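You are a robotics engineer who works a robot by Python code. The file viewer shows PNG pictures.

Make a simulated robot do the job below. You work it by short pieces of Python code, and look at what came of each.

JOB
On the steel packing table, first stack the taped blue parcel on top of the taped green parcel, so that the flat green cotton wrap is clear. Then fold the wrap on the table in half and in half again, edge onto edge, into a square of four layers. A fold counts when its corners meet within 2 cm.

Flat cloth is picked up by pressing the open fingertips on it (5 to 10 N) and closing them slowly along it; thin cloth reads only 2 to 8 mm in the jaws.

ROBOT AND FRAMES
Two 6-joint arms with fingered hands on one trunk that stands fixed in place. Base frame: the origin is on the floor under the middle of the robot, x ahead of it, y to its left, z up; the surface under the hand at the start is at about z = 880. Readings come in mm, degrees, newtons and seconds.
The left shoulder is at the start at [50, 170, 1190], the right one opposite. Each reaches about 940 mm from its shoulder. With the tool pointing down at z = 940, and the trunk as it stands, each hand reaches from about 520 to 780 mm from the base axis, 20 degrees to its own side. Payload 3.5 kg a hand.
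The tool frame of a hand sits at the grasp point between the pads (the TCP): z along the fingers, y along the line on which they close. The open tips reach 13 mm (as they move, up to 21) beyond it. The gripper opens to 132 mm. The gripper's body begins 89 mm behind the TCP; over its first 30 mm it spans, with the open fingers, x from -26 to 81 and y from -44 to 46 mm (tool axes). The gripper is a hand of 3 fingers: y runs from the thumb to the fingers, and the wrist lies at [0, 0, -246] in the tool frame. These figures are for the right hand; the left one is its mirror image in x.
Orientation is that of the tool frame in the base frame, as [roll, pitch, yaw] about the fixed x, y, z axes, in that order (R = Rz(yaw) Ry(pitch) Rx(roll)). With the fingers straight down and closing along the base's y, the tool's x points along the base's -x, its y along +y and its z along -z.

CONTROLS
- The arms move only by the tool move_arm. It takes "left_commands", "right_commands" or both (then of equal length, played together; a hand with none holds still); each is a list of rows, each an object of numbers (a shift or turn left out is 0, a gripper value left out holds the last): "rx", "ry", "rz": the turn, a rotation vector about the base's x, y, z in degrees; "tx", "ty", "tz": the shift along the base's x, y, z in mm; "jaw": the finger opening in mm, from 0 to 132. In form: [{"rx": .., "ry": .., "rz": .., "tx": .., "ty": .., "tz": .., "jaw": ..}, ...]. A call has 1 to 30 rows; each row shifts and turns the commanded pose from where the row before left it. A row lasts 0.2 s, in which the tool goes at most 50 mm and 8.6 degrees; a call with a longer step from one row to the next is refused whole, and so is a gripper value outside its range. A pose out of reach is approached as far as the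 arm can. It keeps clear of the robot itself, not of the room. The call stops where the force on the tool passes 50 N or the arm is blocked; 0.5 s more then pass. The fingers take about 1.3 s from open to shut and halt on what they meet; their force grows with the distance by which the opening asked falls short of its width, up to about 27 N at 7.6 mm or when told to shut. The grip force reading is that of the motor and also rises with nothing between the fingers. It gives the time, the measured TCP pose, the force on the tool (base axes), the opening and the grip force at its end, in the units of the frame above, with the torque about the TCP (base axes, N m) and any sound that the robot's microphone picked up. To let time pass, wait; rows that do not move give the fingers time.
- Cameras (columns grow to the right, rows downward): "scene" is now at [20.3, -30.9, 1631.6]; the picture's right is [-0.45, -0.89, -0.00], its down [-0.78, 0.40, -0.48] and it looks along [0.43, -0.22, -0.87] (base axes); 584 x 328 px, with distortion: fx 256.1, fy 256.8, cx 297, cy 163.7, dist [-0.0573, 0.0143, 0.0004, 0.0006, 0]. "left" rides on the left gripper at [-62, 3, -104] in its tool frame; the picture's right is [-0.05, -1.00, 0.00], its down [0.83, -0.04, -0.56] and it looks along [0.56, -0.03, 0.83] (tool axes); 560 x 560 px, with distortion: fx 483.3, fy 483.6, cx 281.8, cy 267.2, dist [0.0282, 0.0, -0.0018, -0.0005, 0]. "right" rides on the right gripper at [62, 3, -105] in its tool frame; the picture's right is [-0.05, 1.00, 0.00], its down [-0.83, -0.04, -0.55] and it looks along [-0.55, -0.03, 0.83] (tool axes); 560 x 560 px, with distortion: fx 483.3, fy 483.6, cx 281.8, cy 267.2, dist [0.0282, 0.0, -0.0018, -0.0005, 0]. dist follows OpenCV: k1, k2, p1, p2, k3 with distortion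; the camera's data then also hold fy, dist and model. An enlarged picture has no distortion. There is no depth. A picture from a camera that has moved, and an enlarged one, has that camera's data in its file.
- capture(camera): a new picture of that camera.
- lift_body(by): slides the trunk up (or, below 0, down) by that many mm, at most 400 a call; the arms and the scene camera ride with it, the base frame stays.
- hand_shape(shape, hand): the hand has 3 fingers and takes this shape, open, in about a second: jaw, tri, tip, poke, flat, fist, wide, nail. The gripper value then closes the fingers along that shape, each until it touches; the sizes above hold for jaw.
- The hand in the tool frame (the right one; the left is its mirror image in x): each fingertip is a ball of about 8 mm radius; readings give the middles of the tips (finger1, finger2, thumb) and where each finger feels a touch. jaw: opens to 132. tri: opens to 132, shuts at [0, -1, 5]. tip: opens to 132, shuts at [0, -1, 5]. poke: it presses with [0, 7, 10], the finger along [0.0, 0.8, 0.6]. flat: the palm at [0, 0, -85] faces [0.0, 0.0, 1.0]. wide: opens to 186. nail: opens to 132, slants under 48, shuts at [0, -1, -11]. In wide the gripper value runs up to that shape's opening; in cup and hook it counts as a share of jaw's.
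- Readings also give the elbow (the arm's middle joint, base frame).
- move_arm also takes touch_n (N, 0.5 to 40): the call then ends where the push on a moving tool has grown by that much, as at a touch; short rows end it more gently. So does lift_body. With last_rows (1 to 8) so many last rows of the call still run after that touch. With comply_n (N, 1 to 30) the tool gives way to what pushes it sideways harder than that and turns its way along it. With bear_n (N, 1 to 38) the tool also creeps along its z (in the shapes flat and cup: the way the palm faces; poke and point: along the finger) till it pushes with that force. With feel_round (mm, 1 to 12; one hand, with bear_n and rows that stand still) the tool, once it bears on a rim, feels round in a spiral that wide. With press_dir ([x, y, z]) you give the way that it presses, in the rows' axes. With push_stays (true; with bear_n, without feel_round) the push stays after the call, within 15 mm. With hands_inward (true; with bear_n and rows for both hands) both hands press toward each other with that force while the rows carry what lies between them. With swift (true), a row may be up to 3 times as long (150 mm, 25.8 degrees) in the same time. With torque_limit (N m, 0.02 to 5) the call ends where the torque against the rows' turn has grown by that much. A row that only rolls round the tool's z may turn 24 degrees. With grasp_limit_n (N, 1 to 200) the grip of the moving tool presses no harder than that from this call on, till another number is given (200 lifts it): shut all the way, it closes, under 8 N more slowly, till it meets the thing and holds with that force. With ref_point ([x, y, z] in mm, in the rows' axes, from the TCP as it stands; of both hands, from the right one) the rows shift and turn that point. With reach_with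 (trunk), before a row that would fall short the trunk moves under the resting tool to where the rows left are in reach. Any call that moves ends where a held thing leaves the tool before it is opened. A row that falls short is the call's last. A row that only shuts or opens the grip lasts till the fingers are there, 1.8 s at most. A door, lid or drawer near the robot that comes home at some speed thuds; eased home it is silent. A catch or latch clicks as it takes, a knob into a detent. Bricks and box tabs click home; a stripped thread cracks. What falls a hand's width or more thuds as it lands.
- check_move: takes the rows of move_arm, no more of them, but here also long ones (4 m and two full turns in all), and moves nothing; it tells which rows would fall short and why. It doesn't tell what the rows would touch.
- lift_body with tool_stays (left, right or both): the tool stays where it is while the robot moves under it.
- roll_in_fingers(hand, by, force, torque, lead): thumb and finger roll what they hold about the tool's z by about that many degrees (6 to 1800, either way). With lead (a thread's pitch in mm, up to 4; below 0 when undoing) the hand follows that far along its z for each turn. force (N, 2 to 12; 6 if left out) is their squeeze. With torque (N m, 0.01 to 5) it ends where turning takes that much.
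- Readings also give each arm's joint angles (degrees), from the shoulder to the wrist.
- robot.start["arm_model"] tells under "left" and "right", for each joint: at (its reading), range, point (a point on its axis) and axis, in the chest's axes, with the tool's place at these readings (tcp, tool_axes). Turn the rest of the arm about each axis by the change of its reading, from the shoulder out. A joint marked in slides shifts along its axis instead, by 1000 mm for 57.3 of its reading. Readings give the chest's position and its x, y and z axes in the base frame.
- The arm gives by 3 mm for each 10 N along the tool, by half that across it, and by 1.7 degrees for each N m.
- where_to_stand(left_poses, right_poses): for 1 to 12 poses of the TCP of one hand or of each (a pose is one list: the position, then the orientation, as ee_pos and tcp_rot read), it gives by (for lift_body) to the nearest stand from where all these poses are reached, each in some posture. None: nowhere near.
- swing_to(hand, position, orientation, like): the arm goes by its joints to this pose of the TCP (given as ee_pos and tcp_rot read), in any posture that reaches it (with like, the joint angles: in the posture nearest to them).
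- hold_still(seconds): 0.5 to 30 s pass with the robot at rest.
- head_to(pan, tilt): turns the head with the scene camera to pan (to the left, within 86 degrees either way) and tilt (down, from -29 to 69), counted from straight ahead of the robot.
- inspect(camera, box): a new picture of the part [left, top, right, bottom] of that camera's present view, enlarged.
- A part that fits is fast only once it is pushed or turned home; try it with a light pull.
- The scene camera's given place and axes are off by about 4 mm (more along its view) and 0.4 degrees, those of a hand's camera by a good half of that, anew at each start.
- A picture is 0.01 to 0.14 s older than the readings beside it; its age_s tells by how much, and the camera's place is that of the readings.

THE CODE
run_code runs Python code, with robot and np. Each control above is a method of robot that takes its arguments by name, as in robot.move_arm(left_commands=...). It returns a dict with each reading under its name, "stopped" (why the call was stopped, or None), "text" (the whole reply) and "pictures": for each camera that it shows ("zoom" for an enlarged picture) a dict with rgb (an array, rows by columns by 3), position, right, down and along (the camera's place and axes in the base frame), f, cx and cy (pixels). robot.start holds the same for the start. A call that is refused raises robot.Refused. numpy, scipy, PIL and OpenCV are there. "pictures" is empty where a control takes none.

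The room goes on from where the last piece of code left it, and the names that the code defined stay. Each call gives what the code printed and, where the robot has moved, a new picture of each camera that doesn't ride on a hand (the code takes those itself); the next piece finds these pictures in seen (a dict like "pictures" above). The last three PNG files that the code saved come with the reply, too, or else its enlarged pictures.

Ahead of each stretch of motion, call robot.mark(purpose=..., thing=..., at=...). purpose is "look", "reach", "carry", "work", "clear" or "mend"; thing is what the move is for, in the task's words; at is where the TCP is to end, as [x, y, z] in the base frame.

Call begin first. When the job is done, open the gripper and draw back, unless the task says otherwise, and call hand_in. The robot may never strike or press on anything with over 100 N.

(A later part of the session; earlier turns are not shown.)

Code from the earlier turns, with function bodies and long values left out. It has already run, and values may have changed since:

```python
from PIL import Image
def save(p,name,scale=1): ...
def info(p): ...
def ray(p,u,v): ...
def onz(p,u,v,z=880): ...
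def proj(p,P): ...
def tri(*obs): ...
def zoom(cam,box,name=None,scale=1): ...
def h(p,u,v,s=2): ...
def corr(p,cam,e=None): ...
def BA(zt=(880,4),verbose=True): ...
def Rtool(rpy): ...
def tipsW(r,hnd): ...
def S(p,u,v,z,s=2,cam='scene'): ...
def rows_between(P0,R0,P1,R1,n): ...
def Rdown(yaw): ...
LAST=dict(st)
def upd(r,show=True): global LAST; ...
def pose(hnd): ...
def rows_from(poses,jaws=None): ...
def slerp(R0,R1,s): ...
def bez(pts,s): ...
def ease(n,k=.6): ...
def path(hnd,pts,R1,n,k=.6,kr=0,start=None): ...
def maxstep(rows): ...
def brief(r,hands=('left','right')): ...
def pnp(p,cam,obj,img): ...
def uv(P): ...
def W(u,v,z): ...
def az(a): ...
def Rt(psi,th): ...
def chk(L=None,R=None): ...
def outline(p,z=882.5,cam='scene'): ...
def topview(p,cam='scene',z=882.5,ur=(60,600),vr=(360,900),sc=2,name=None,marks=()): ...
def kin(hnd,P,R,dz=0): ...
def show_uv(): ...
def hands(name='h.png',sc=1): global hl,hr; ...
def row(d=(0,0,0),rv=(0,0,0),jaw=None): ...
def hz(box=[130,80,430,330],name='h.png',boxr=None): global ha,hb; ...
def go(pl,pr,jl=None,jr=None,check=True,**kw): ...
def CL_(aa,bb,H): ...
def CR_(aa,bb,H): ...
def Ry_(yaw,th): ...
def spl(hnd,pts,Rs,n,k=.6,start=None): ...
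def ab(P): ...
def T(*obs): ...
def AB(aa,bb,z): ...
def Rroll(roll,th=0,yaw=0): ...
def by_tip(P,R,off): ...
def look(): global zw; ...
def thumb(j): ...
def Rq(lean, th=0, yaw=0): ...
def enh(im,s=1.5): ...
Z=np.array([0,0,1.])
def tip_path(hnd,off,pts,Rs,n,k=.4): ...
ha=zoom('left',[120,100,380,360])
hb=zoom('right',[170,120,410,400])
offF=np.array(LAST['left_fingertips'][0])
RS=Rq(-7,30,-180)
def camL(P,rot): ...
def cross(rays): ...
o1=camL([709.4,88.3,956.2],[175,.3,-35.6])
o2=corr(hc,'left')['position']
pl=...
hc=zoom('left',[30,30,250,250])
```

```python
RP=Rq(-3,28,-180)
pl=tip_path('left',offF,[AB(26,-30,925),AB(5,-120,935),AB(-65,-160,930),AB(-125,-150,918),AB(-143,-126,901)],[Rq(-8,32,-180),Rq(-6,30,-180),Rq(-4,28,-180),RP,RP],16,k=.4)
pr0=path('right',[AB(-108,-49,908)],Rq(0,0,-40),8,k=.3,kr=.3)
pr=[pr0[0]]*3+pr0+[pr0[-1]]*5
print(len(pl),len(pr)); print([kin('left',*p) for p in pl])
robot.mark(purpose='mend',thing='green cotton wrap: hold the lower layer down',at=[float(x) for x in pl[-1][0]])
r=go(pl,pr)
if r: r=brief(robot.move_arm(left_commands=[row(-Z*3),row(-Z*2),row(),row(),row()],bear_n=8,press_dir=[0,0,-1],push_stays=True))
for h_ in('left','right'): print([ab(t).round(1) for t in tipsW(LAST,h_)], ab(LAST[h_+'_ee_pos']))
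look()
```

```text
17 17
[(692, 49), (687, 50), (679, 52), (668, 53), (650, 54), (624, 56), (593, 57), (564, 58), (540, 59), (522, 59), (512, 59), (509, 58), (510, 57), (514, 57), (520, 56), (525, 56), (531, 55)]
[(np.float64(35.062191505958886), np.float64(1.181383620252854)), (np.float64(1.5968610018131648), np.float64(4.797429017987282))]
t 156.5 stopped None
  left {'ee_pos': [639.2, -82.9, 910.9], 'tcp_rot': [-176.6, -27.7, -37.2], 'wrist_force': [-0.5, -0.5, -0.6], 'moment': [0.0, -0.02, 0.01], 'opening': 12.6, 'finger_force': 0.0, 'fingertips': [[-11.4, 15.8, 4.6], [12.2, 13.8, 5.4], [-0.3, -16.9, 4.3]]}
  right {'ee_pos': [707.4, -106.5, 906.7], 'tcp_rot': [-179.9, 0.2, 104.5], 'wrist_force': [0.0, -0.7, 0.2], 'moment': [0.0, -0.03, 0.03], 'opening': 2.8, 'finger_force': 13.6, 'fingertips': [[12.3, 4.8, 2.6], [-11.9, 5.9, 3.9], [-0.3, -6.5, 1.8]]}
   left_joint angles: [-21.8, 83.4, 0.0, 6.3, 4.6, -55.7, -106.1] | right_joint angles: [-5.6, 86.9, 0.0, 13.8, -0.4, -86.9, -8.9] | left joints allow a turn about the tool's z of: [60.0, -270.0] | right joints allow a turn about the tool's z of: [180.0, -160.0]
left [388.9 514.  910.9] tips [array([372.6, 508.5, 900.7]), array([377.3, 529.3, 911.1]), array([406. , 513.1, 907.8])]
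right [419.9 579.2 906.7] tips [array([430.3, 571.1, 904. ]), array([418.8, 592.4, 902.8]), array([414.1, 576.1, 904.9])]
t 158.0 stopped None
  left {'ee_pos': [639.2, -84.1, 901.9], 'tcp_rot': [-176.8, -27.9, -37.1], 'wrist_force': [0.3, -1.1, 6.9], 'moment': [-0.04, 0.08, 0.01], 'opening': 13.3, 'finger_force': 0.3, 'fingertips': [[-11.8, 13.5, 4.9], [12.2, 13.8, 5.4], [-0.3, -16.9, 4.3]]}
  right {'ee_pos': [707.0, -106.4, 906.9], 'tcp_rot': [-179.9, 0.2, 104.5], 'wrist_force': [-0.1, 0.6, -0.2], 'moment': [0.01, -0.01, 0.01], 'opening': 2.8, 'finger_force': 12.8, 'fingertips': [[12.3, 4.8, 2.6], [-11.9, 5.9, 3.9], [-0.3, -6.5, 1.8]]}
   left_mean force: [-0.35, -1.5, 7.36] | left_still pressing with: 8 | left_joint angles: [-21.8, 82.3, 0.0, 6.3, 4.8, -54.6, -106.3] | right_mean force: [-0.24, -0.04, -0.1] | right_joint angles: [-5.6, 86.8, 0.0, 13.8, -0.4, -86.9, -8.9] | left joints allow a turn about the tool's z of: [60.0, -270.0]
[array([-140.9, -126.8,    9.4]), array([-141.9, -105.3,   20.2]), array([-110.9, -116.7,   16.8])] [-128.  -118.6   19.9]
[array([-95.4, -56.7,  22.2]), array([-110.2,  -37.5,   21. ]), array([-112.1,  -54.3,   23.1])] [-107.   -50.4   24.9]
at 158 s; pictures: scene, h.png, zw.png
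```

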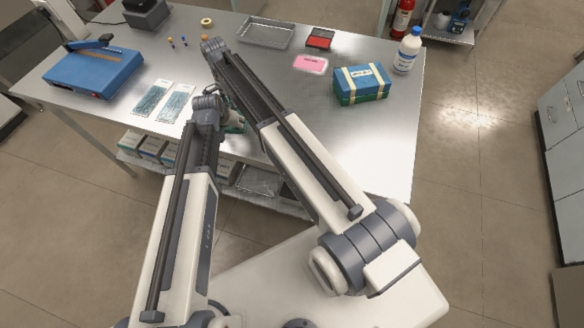

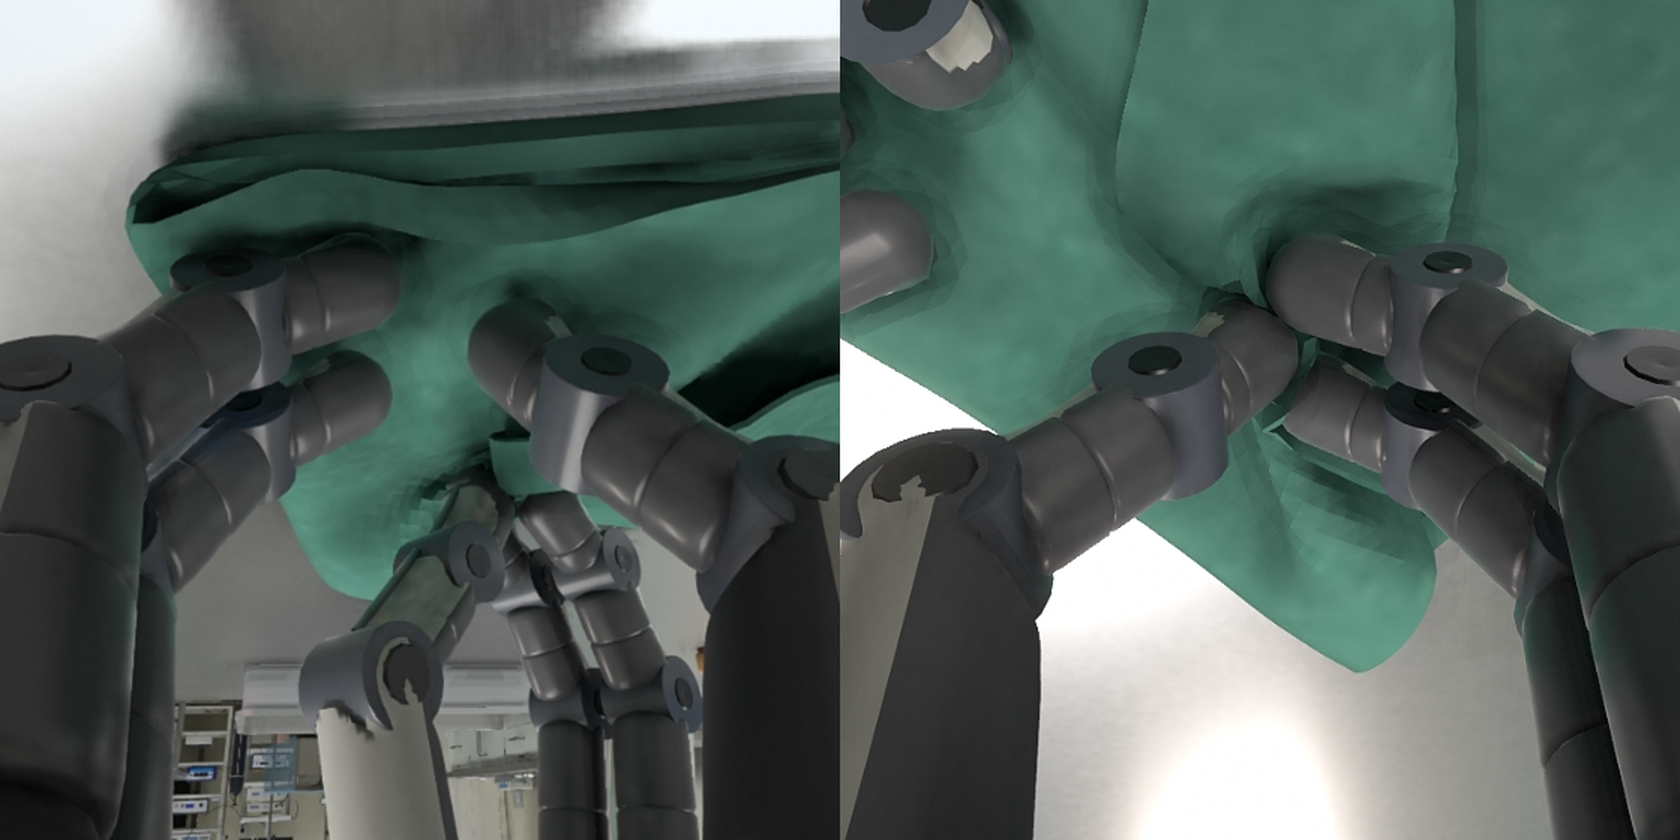

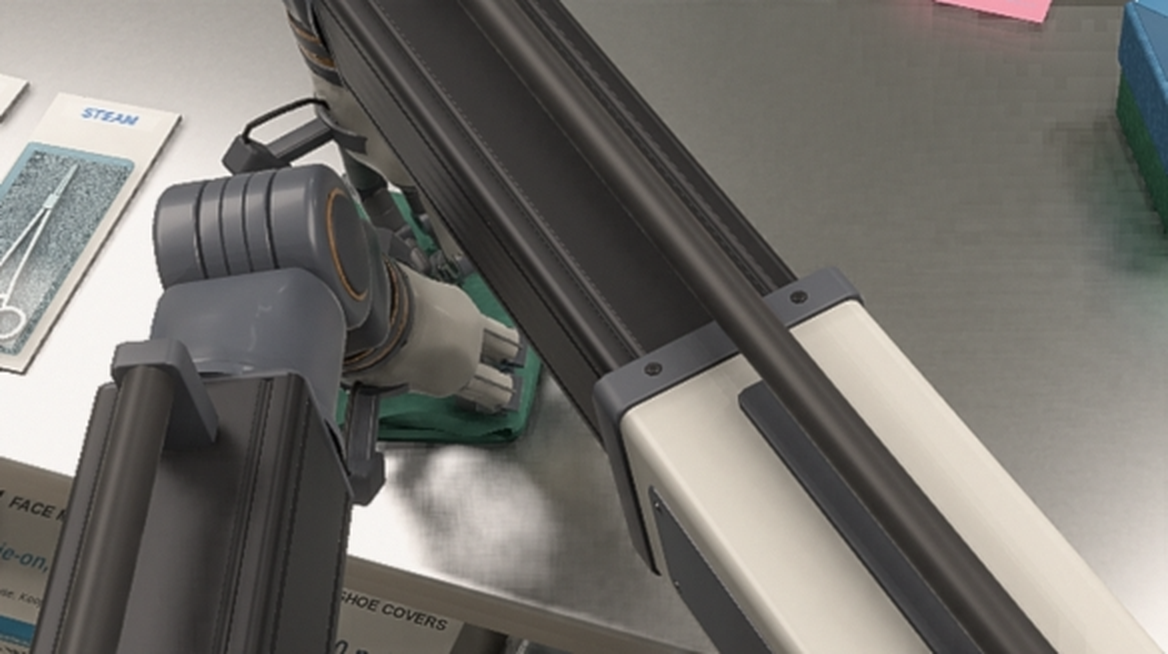

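```python
robot.mark(purpose='mend',thing='green cotton wrap: free the lower layer from the pinch',at=[float(x) for x in AB(-82,-24,920)])
pr=path('right',[AB(-82,-24,920)],Rq(-3,3,-50),9,k=.2)
pr=[pr[0],pr[0]]+pr
r=go(None,pr,None,[0]*11,grasp_limit_n=1.5,touch_n=7)
for h_ in('left','right'): print([ab(t).round(1) for t in tipsW(LAST,h_)], ab(LAST[h_+'_ee_pos']))
look()
hz([240,220,460,440],'hc.png',[150,110,410,370])
```

```text
[(np.float64(4.714146127404053), np.float64(1.2008596202921342))]
t 160.6 stopped None
  left {'ee_pos': [639.2, -82.7, 902.2], 'tcp_rot': [-176.7, -27.9, -37.1], 'wrist_force': [0.5, 0.9, 7.9], 'moment': [-0.04, 0.09, -0.06], 'opening': 12.8, 'finger_force': 0.1, 'fingertips': [[-11.9, 13.6, 4.7], [12.2, 13.8, 5.4], [-0.3, -16.9, 4.3]]}
  right {'ee_pos': [744.6, -102.3, 920.7], 'tcp_rot': [175.7, -0.4, 94.6], 'wrist_force': [-0.8, 0.1, -0.1], 'moment': [0.06, -0.02, 0.02], 'opening': 0.0, 'finger_force': 1.7, 'fingertips': [[12.1, 6.2, 5.4], [-12.3, 7.6, 5.3], [-0.1, -8.6, 4.0]]}
   left_still pressing with: 8 | left_joint angles: [-21.8, 82.4, 0.0, 6.3, 4.8, -54.6, -106.4] | right_joint angles: [-5.4, 88.1, 0.0, 14.8, 0.2, -83.6, 0.8] | right joints allow a turn about the tool's z of: [170.0, -170.0]
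left [389.  513.9 902.2] tips [array([374.8, 507.7, 891.8]), array([377.4, 529.2, 902.4]), array([406.2, 512.9, 899.1])]
right [448.9 602.8 920.7] tips [array([461.9, 597.9, 915.9]), array([446.9, 617.3, 915.9]), array([442.6, 597.4, 916.1])]
[array([-139.9, -127.8,    9.8]), array([-140.7, -106.1,   20.4]), array([-109.8, -117.6,   17.1])] [-126.8 -119.4   20.2]
[array([-68.4, -24.8,  33.9]), array([-86.2,  -8.1,  33.9]), array([-87.3, -28.4,  34.1])] [-81.9 -22.1  38.7]
at 161 s; pictures: scene, h.png, zw.png, hc.png
```

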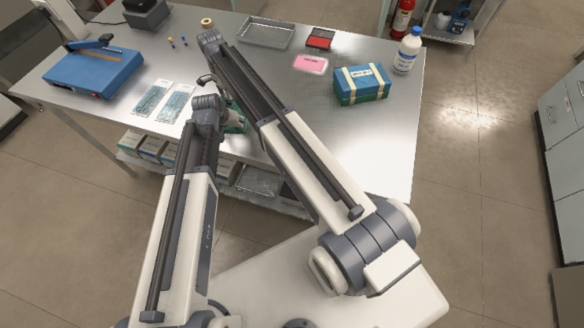

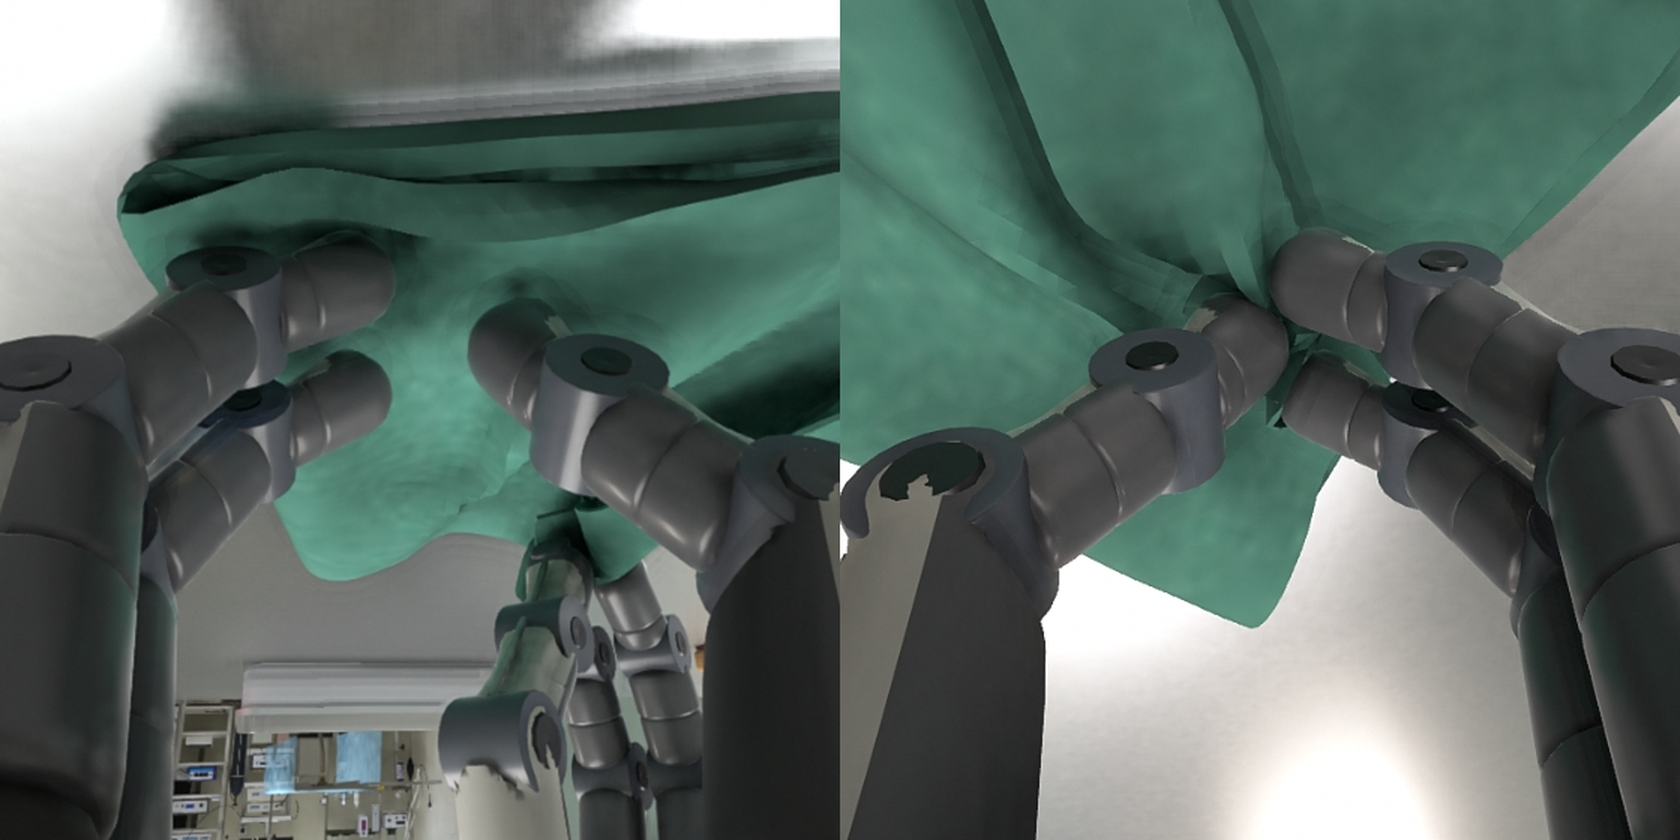

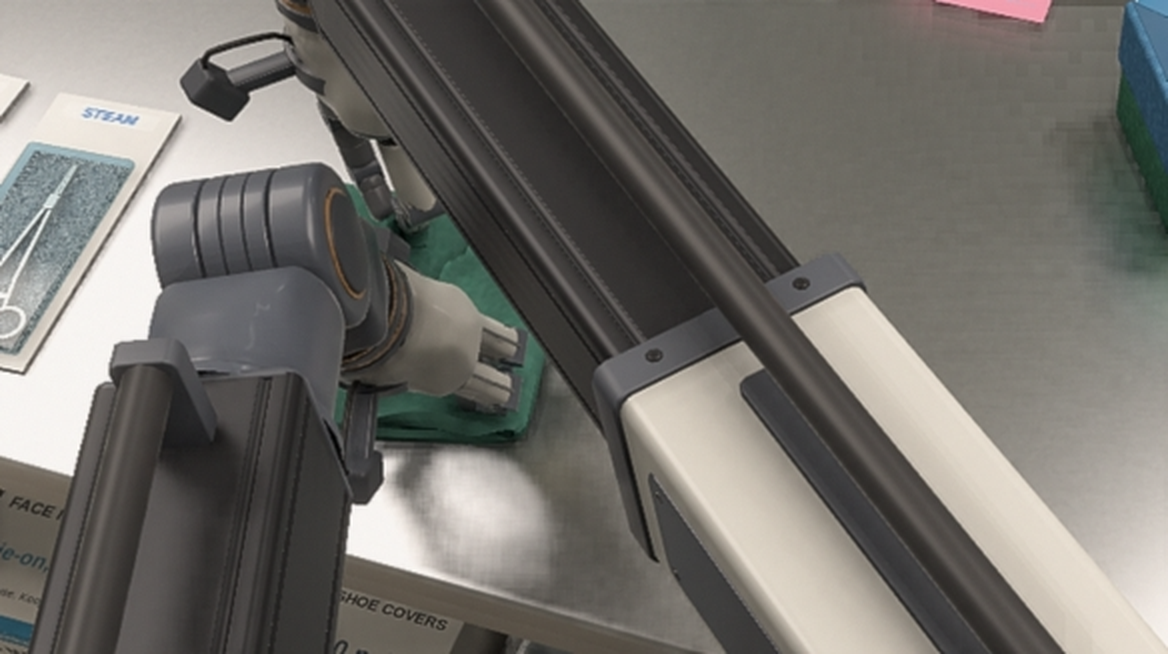

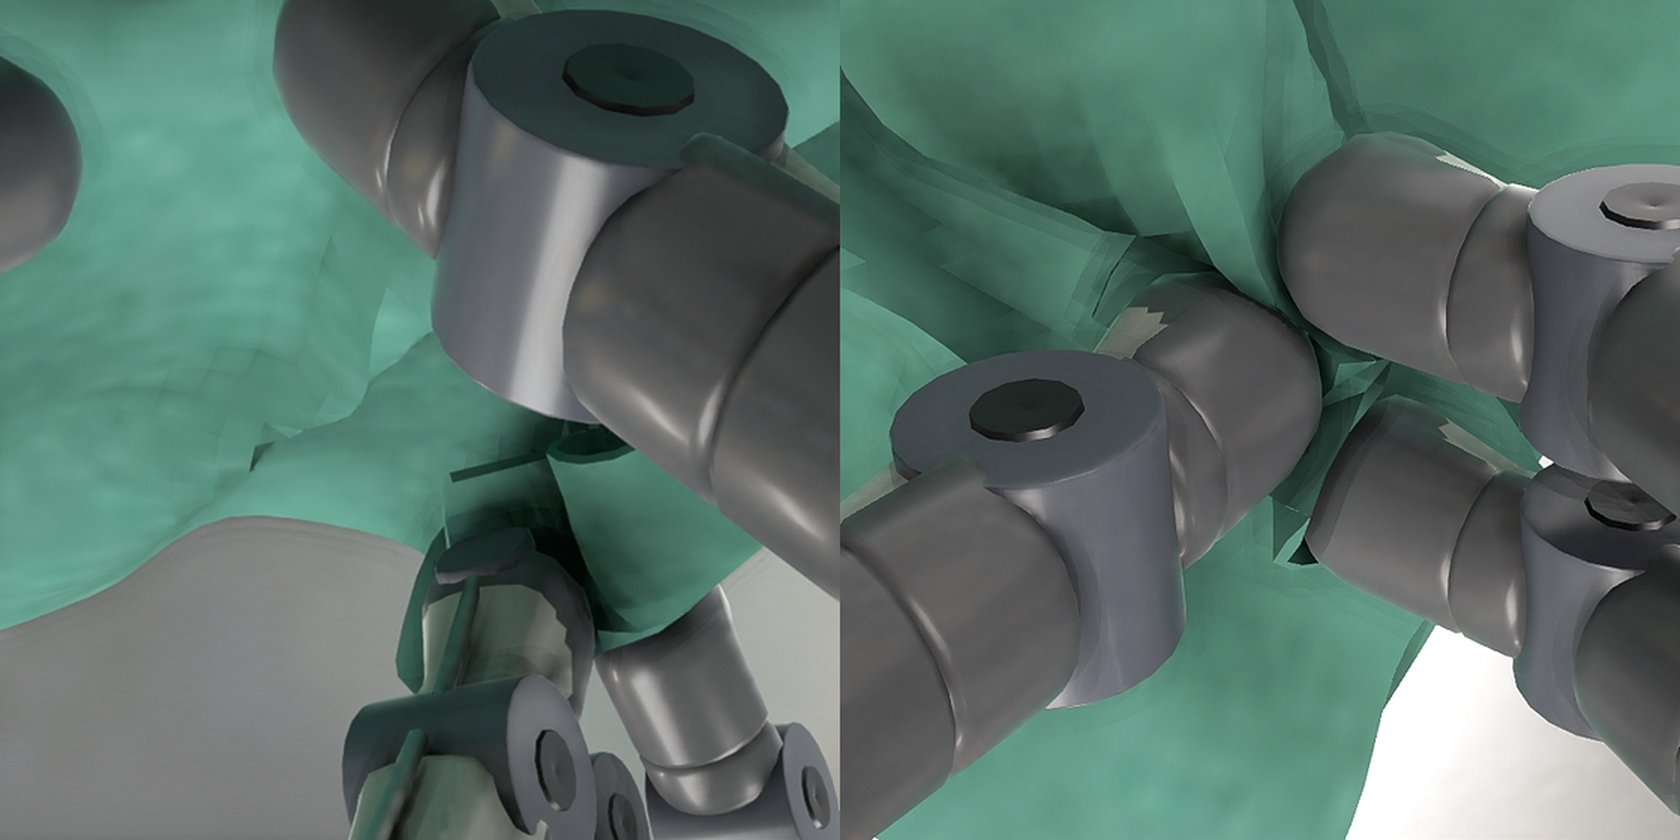

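```python
for l,r_ in [((452,478),(295,235)),((452,478),(255,315)),((548,458),(295,235)),((548,458),(60,140)),((565,437),(60,140))]:
    print(l,r_,T(('left',ha,*l,1.5),('right',hb,*r_,1.5)))
for (x,y,z) in [(1255,628,884),(1083,555,884),(1340,457,884),(1510,250,884),(1678,95,884),(1085,230,905),(985,5,895),(1225,5,890),(1300,220,890)]:
    print('R',(x,y),ab(S(hr,x-840,y,z,1.5,'right')).round(1))
for (x,y,z) in [(340,581,884),(275,502,884),(450,533,884),(120,205,890),(160,160,884),(838,93,884)]:
    print('L',(x,y),ab(S(hl,x,y,z,1.5,'left')).round(1))
h1=zoom('left',[330,300,450,420]); h2=zoom('right',[130,110,330,310])
Image.fromarray(np.hstack([enh(h1['rgb']),enh(h2['rgb'])])).save('h.png')
```

```text
(452, 478) (295, 235) (array([-89.2, -33.7,  15.9]), [3.9, 3.9])
(452, 478) (255, 315) (array([-92.8, -34.4,  17.9]), [0.1, 0.1])
(548, 458) (295, 235) (array([-83.8, -36.1,  17.1]), [1.1, 1.1])
(548, 458) (60, 140) (array([-87.4, -55.9,  23.2]), [0.7, 0.7])
(565, 437) (60, 140) (array([-86.8, -56.3,  21.8]), [0.5, 0.5])
R (1255, 628) [-171.2   42.     2. ]
R (1083, 555) [-172.2  -13.     2. ]
R (1340, 457) [-110.2   22.4    2. ]
R (1510, 250) [-49.2  16.9   2. ]
R (1678, 95) [-10.4  20.1   2. ]
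R (1085, 230) [-87.5 -57.2  23. ]
R (985, 5) [-69.5 -85.5  13. ]
R (1225, 5) [-48.  -56.4   8. ]
R (1300, 220) [-68.3 -24.6   8. ]
L (340, 581) [-154.7   91.2    2. ]
L (275, 502) [-169.1   -6.     2. ]
L (450, 533) [-111.8   27.2    2. ]
L (120, 205) [-171.5 -142.5    8. ]
L (160, 160) [-166.  -145.3    2. ]
L (838, 93) [ -73.3 -158.     2. ]
at 161 s; pictures: h.png
```

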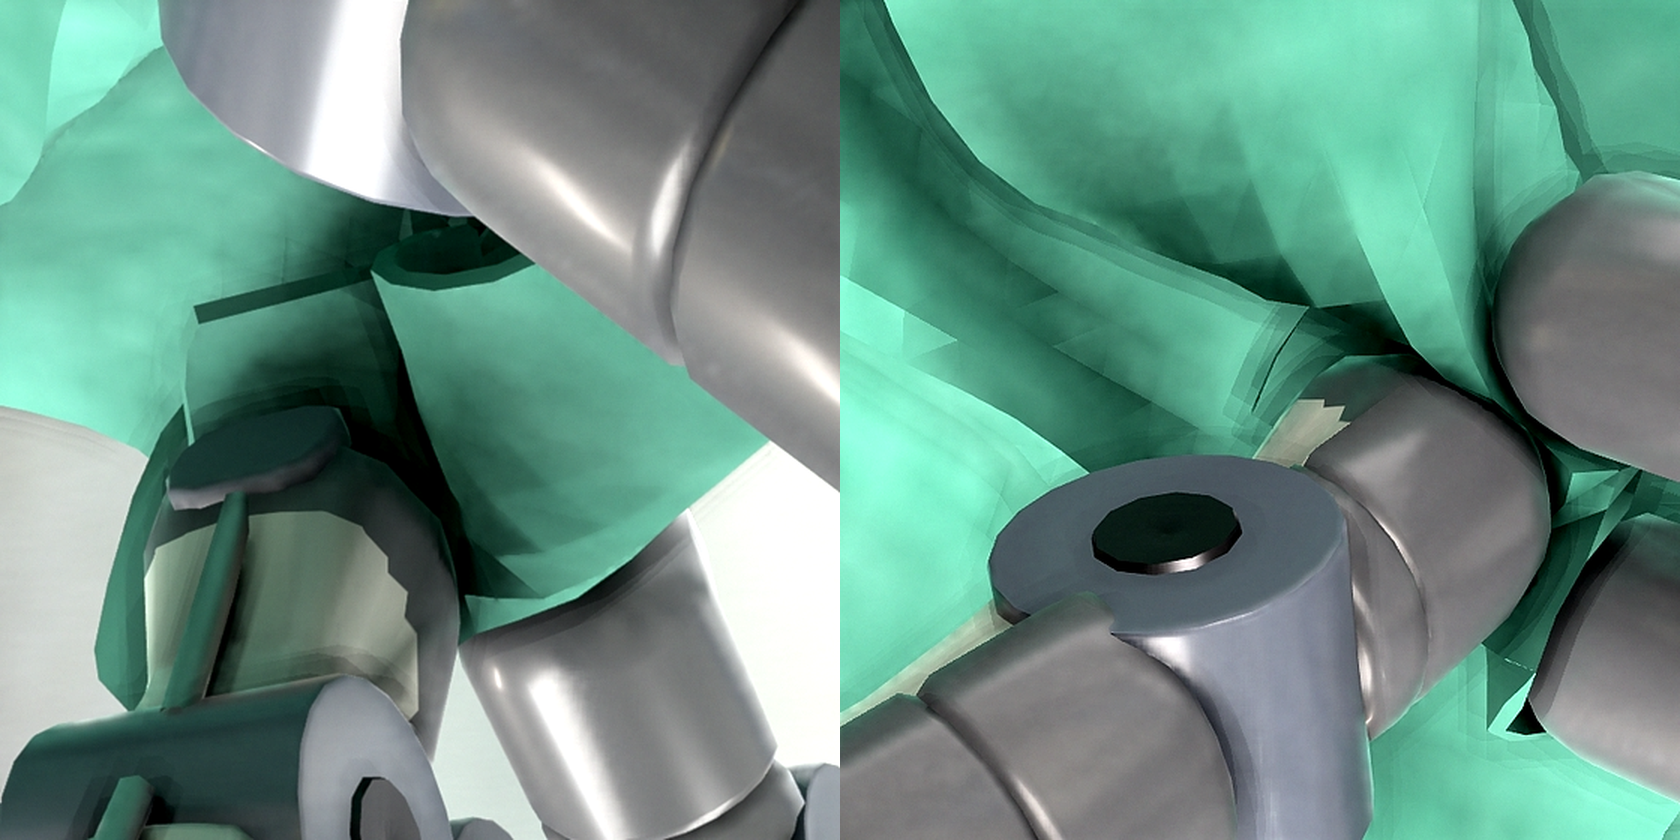

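```python
pr=spl('right',[AB(-55,-8,924),AB(-26,5,913)],[Rq(-8,9,-72),Rq(-13,15,-93)],10,k=.4)
print([kin('right',*p) for p in pr])
robot.mark(purpose='work',thing='green cotton wrap: lay the last corner onto the others',at=[float(x) for x in pr[-1][0]])
r=go(None,pr,None,[0]*10,grasp_limit_n=4)
for h_ in('left','right'): print([ab(t).round(1) for t in tipsW(LAST,h_)], ab(LAST[h_+'_ee_pos']))
look()
hz([330,220,560,450],'hc.png',[130,90,410,370])
```

```text
[(679, 84), (679, 83), (678, 81), (677, 80), (676, 78), (675, 76), (674, 74), (674, 72), (674, 70), (673, 68), (673, 66)]
[(np.float64(7.604405785587141), np.float64(5.623850756224229))]
t 163.1 stopped None
  left {'ee_pos': [638.9, -81.6, 902.8], 'tcp_rot': [-176.7, -27.9, -37.1], 'wrist_force': [1.9, 1.8, 10.1], 'moment': [-0.02, 0.08, -0.02], 'opening': 12.3, 'finger_force': 0.0, 'fingertips': [[-11.9, 15.2, 5.7], [12.2, 13.8, 5.4], [-0.3, -16.9, 4.3]]}
  right {'ee_pos': [798.2, -71.7, 912.4], 'tcp_rot': [165.4, -13.8, 52.0], 'wrist_force': [-1.7, -1.4, -0.1], 'moment': [0.0, 0.04, 0.0], 'opening': 0.0, 'finger_force': 3.4, 'fingertips': [[11.9, 5.5, 5.2], [-13.0, 6.7, 5.0], [0.1, -6.9, 4.1]]}
   left_still pressing with: 8 | left_joint angles: [-21.7, 82.5, 0.0, 6.3, 4.8, -54.7, -106.4] | right_joint angles: [-7.8, 86.2, 0.0, 14.4, -1.3, -66.2, 48.0] | right joints allow a turn about the tool's z of: [120.0, -220.0]
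left [389.6 512.9 902.8] tips [array([373.9, 507.4, 891.4]), array([378. , 528.2, 903. ]), array([406.8, 512. , 899.7])]
right [508.3 619.6 912.4] tips [array([521.4, 624.8, 911.7]), array([497.4, 628.6, 906.2]), array([509.1, 613.8, 906.9])]
[array([-140.7, -128.2,    9.4]), array([-140., -107.,   21.]), array([-109. , -118.5,   17.7])] [-126.1 -120.3   20.8]
[array([-13.8,  11.2,  29.7]), array([-38.2,  11.2,  24.2]), array([-24.2,  -1.6,  24.9])] [-25.9   4.   30.4]
at 163 s; pictures: scene, h.png, zw.png, hc.png
```

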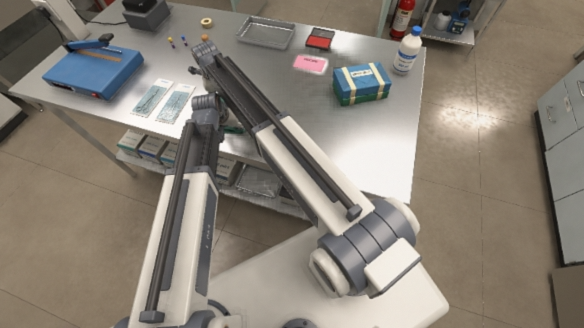

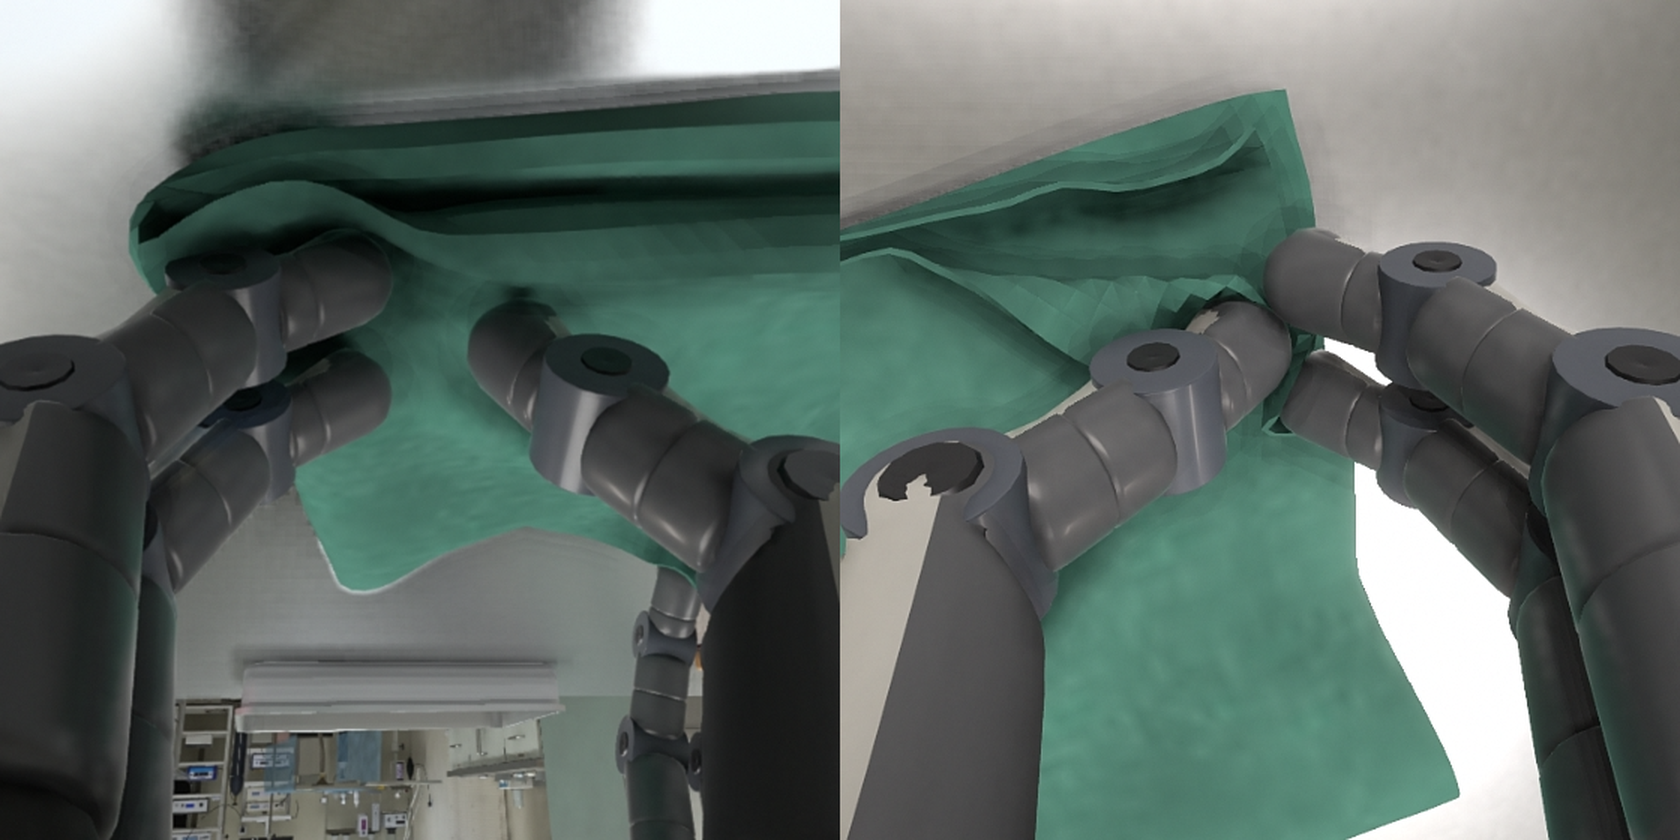

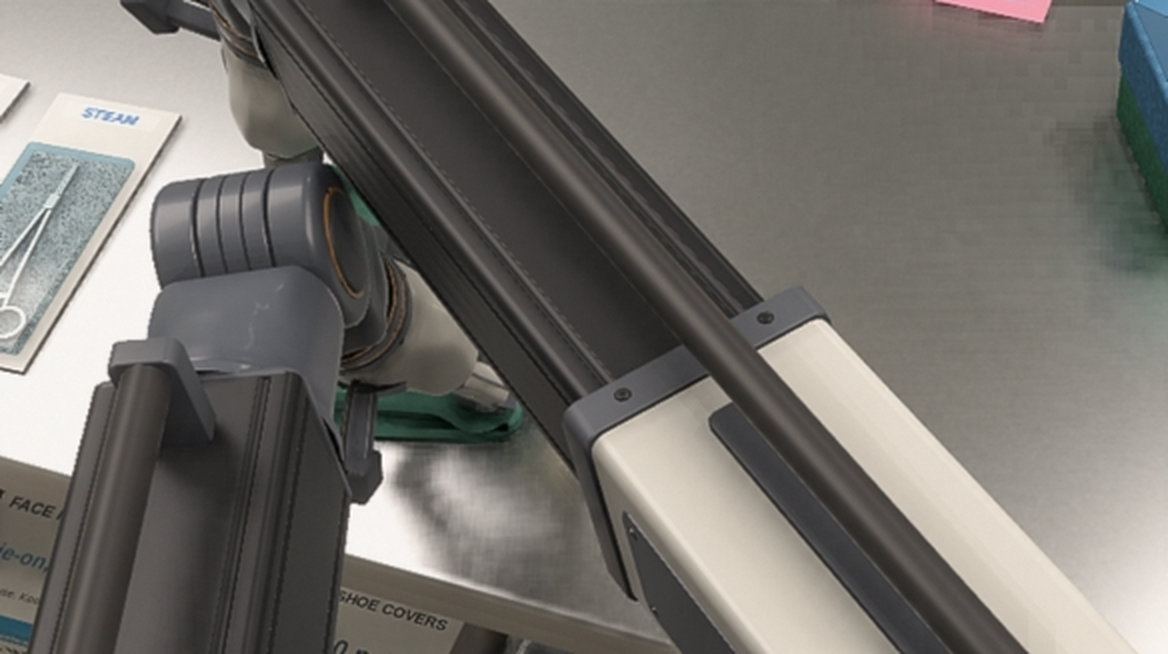

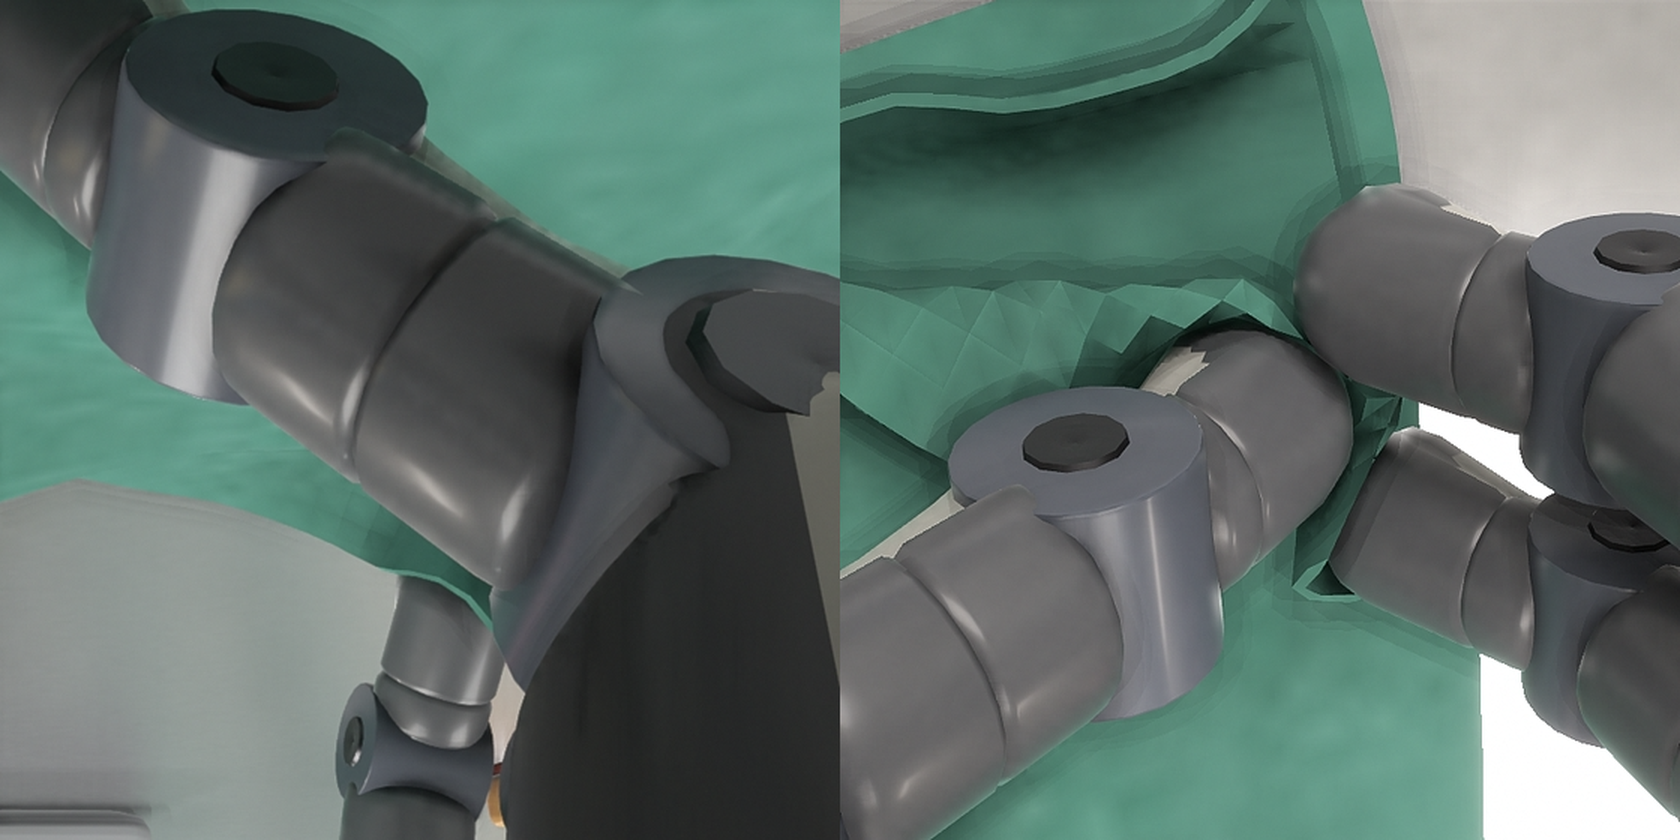

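```python
for (x,y,z) in [(1285,90,884),(1255,143,894),(1245,120,886),(890,255,892),(1090,365,895),(1100,277,890),(1250,275,895),(1355,470,884),(1458,797,886)]:
    print('R',(x,y),ab(S(hr,x-840,y,z,1.5,'right')).round(1))
R1=Rq(-14,17,-93); jR=22
P1,_=by_tip(AB(-28,-8,905),R1,[0,-(jR/2+8.3),4])
pr=path('right',[P1],R1,4,k=.3)
robot.mark(purpose='clear',thing='green cotton wrap: let go of the last corner',at=[float(x) for x in P1])
r=go(None,pr,None,[4,10,16,22])
for h_ in('left','right'): print([ab(t).round(1) for t in tipsW(LAST,h_)], ab(LAST[h_+'_ee_pos']))
look()
hb=zoom('right',[100,40,400,340]); Image.fromarray(enh(hb['rgb'],2)).save('hb.png')
```

```text
R (1285, 90) [15.2 19.3  2. ]
R (1255, 143) [ 7.3  9.9 12. ]
R (1245, 120) [11.3 10.5  4. ]
R (890, 255) [ -0.5 -53.7  10. ]
R (1090, 365) [-25.1 -26.7  13. ]
R (1100, 277) [-10.8 -21.4   8. ]
R (1250, 275) [-14.9   5.1  13. ]
R (1355, 470) [-65.   23.7   2. ]
R (1458, 797) [-170.    40.5    4. ]
[(np.float64(2.1288572322339103), np.float64(0.5120783359045757))]
t 164.4 stopped None
  left {'ee_pos': [638.9, -81.7, 902.4], 'tcp_rot': [-176.7, -27.9, -37.1], 'wrist_force': [1.0, 1.8, 7.1], 'moment': [-0.02, 0.09, 0.0], 'opening': 13.6, 'finger_force': 0.0, 'fingertips': [[-11.6, 16.6, 5.2], [12.2, 13.8, 5.4], [-0.3, -16.9, 4.3]]}
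  right {'ee_pos': [798.9, -80.5, 914.3], 'tcp_rot': [164.3, -14.5, 51.3], 'wrist_force': [0.1, -0.3, 0.3], 'moment': [0.0, 0.0, -0.02], 'opening': 21.8, 'finger_force': 0.1, 'fingertips': [[11.4, 19.3, 4.7], [-11.4, 19.2, 4.9], [0.0, -20.4, 3.8]]}
   left_still pressing with: 8 | left_joint angles: [-21.7, 82.4, 0.0, 6.3, 4.8, -54.7, -106.4] | right_joint angles: [-7.4, 86.0, 0.0, 14.0, -1.9, -64.7, 48.6] | right joints allow a turn about the tool's z of: [120.0, -220.0]
left [389.5 513.  902.4] tips [array([372.5, 507.7, 891.5]), array([377.9, 528.3, 902.6]), array([406.7, 512. , 899.3])]
right [502.5 626.2 914.3] tips [array([515.4, 644.9, 917.8]), array([493.4, 647.1, 911.9]), array([502.9, 607.5, 905.4])]
[array([-142.2, -128.1,    9.5]), array([-140.1, -107. ,   20.6]), array([-109.1, -118.4,   17.3])] [-126.2 -120.2   20.4]
[array([-23. ,  30.1,  35.8]), array([-45. ,  28.8,  29.9]), array([-29.3,  -8.8,  23.4])] [-32.7   9.6  32.3]
at 164 s; pictures: scene, h.png, zw.png, hb.png
```

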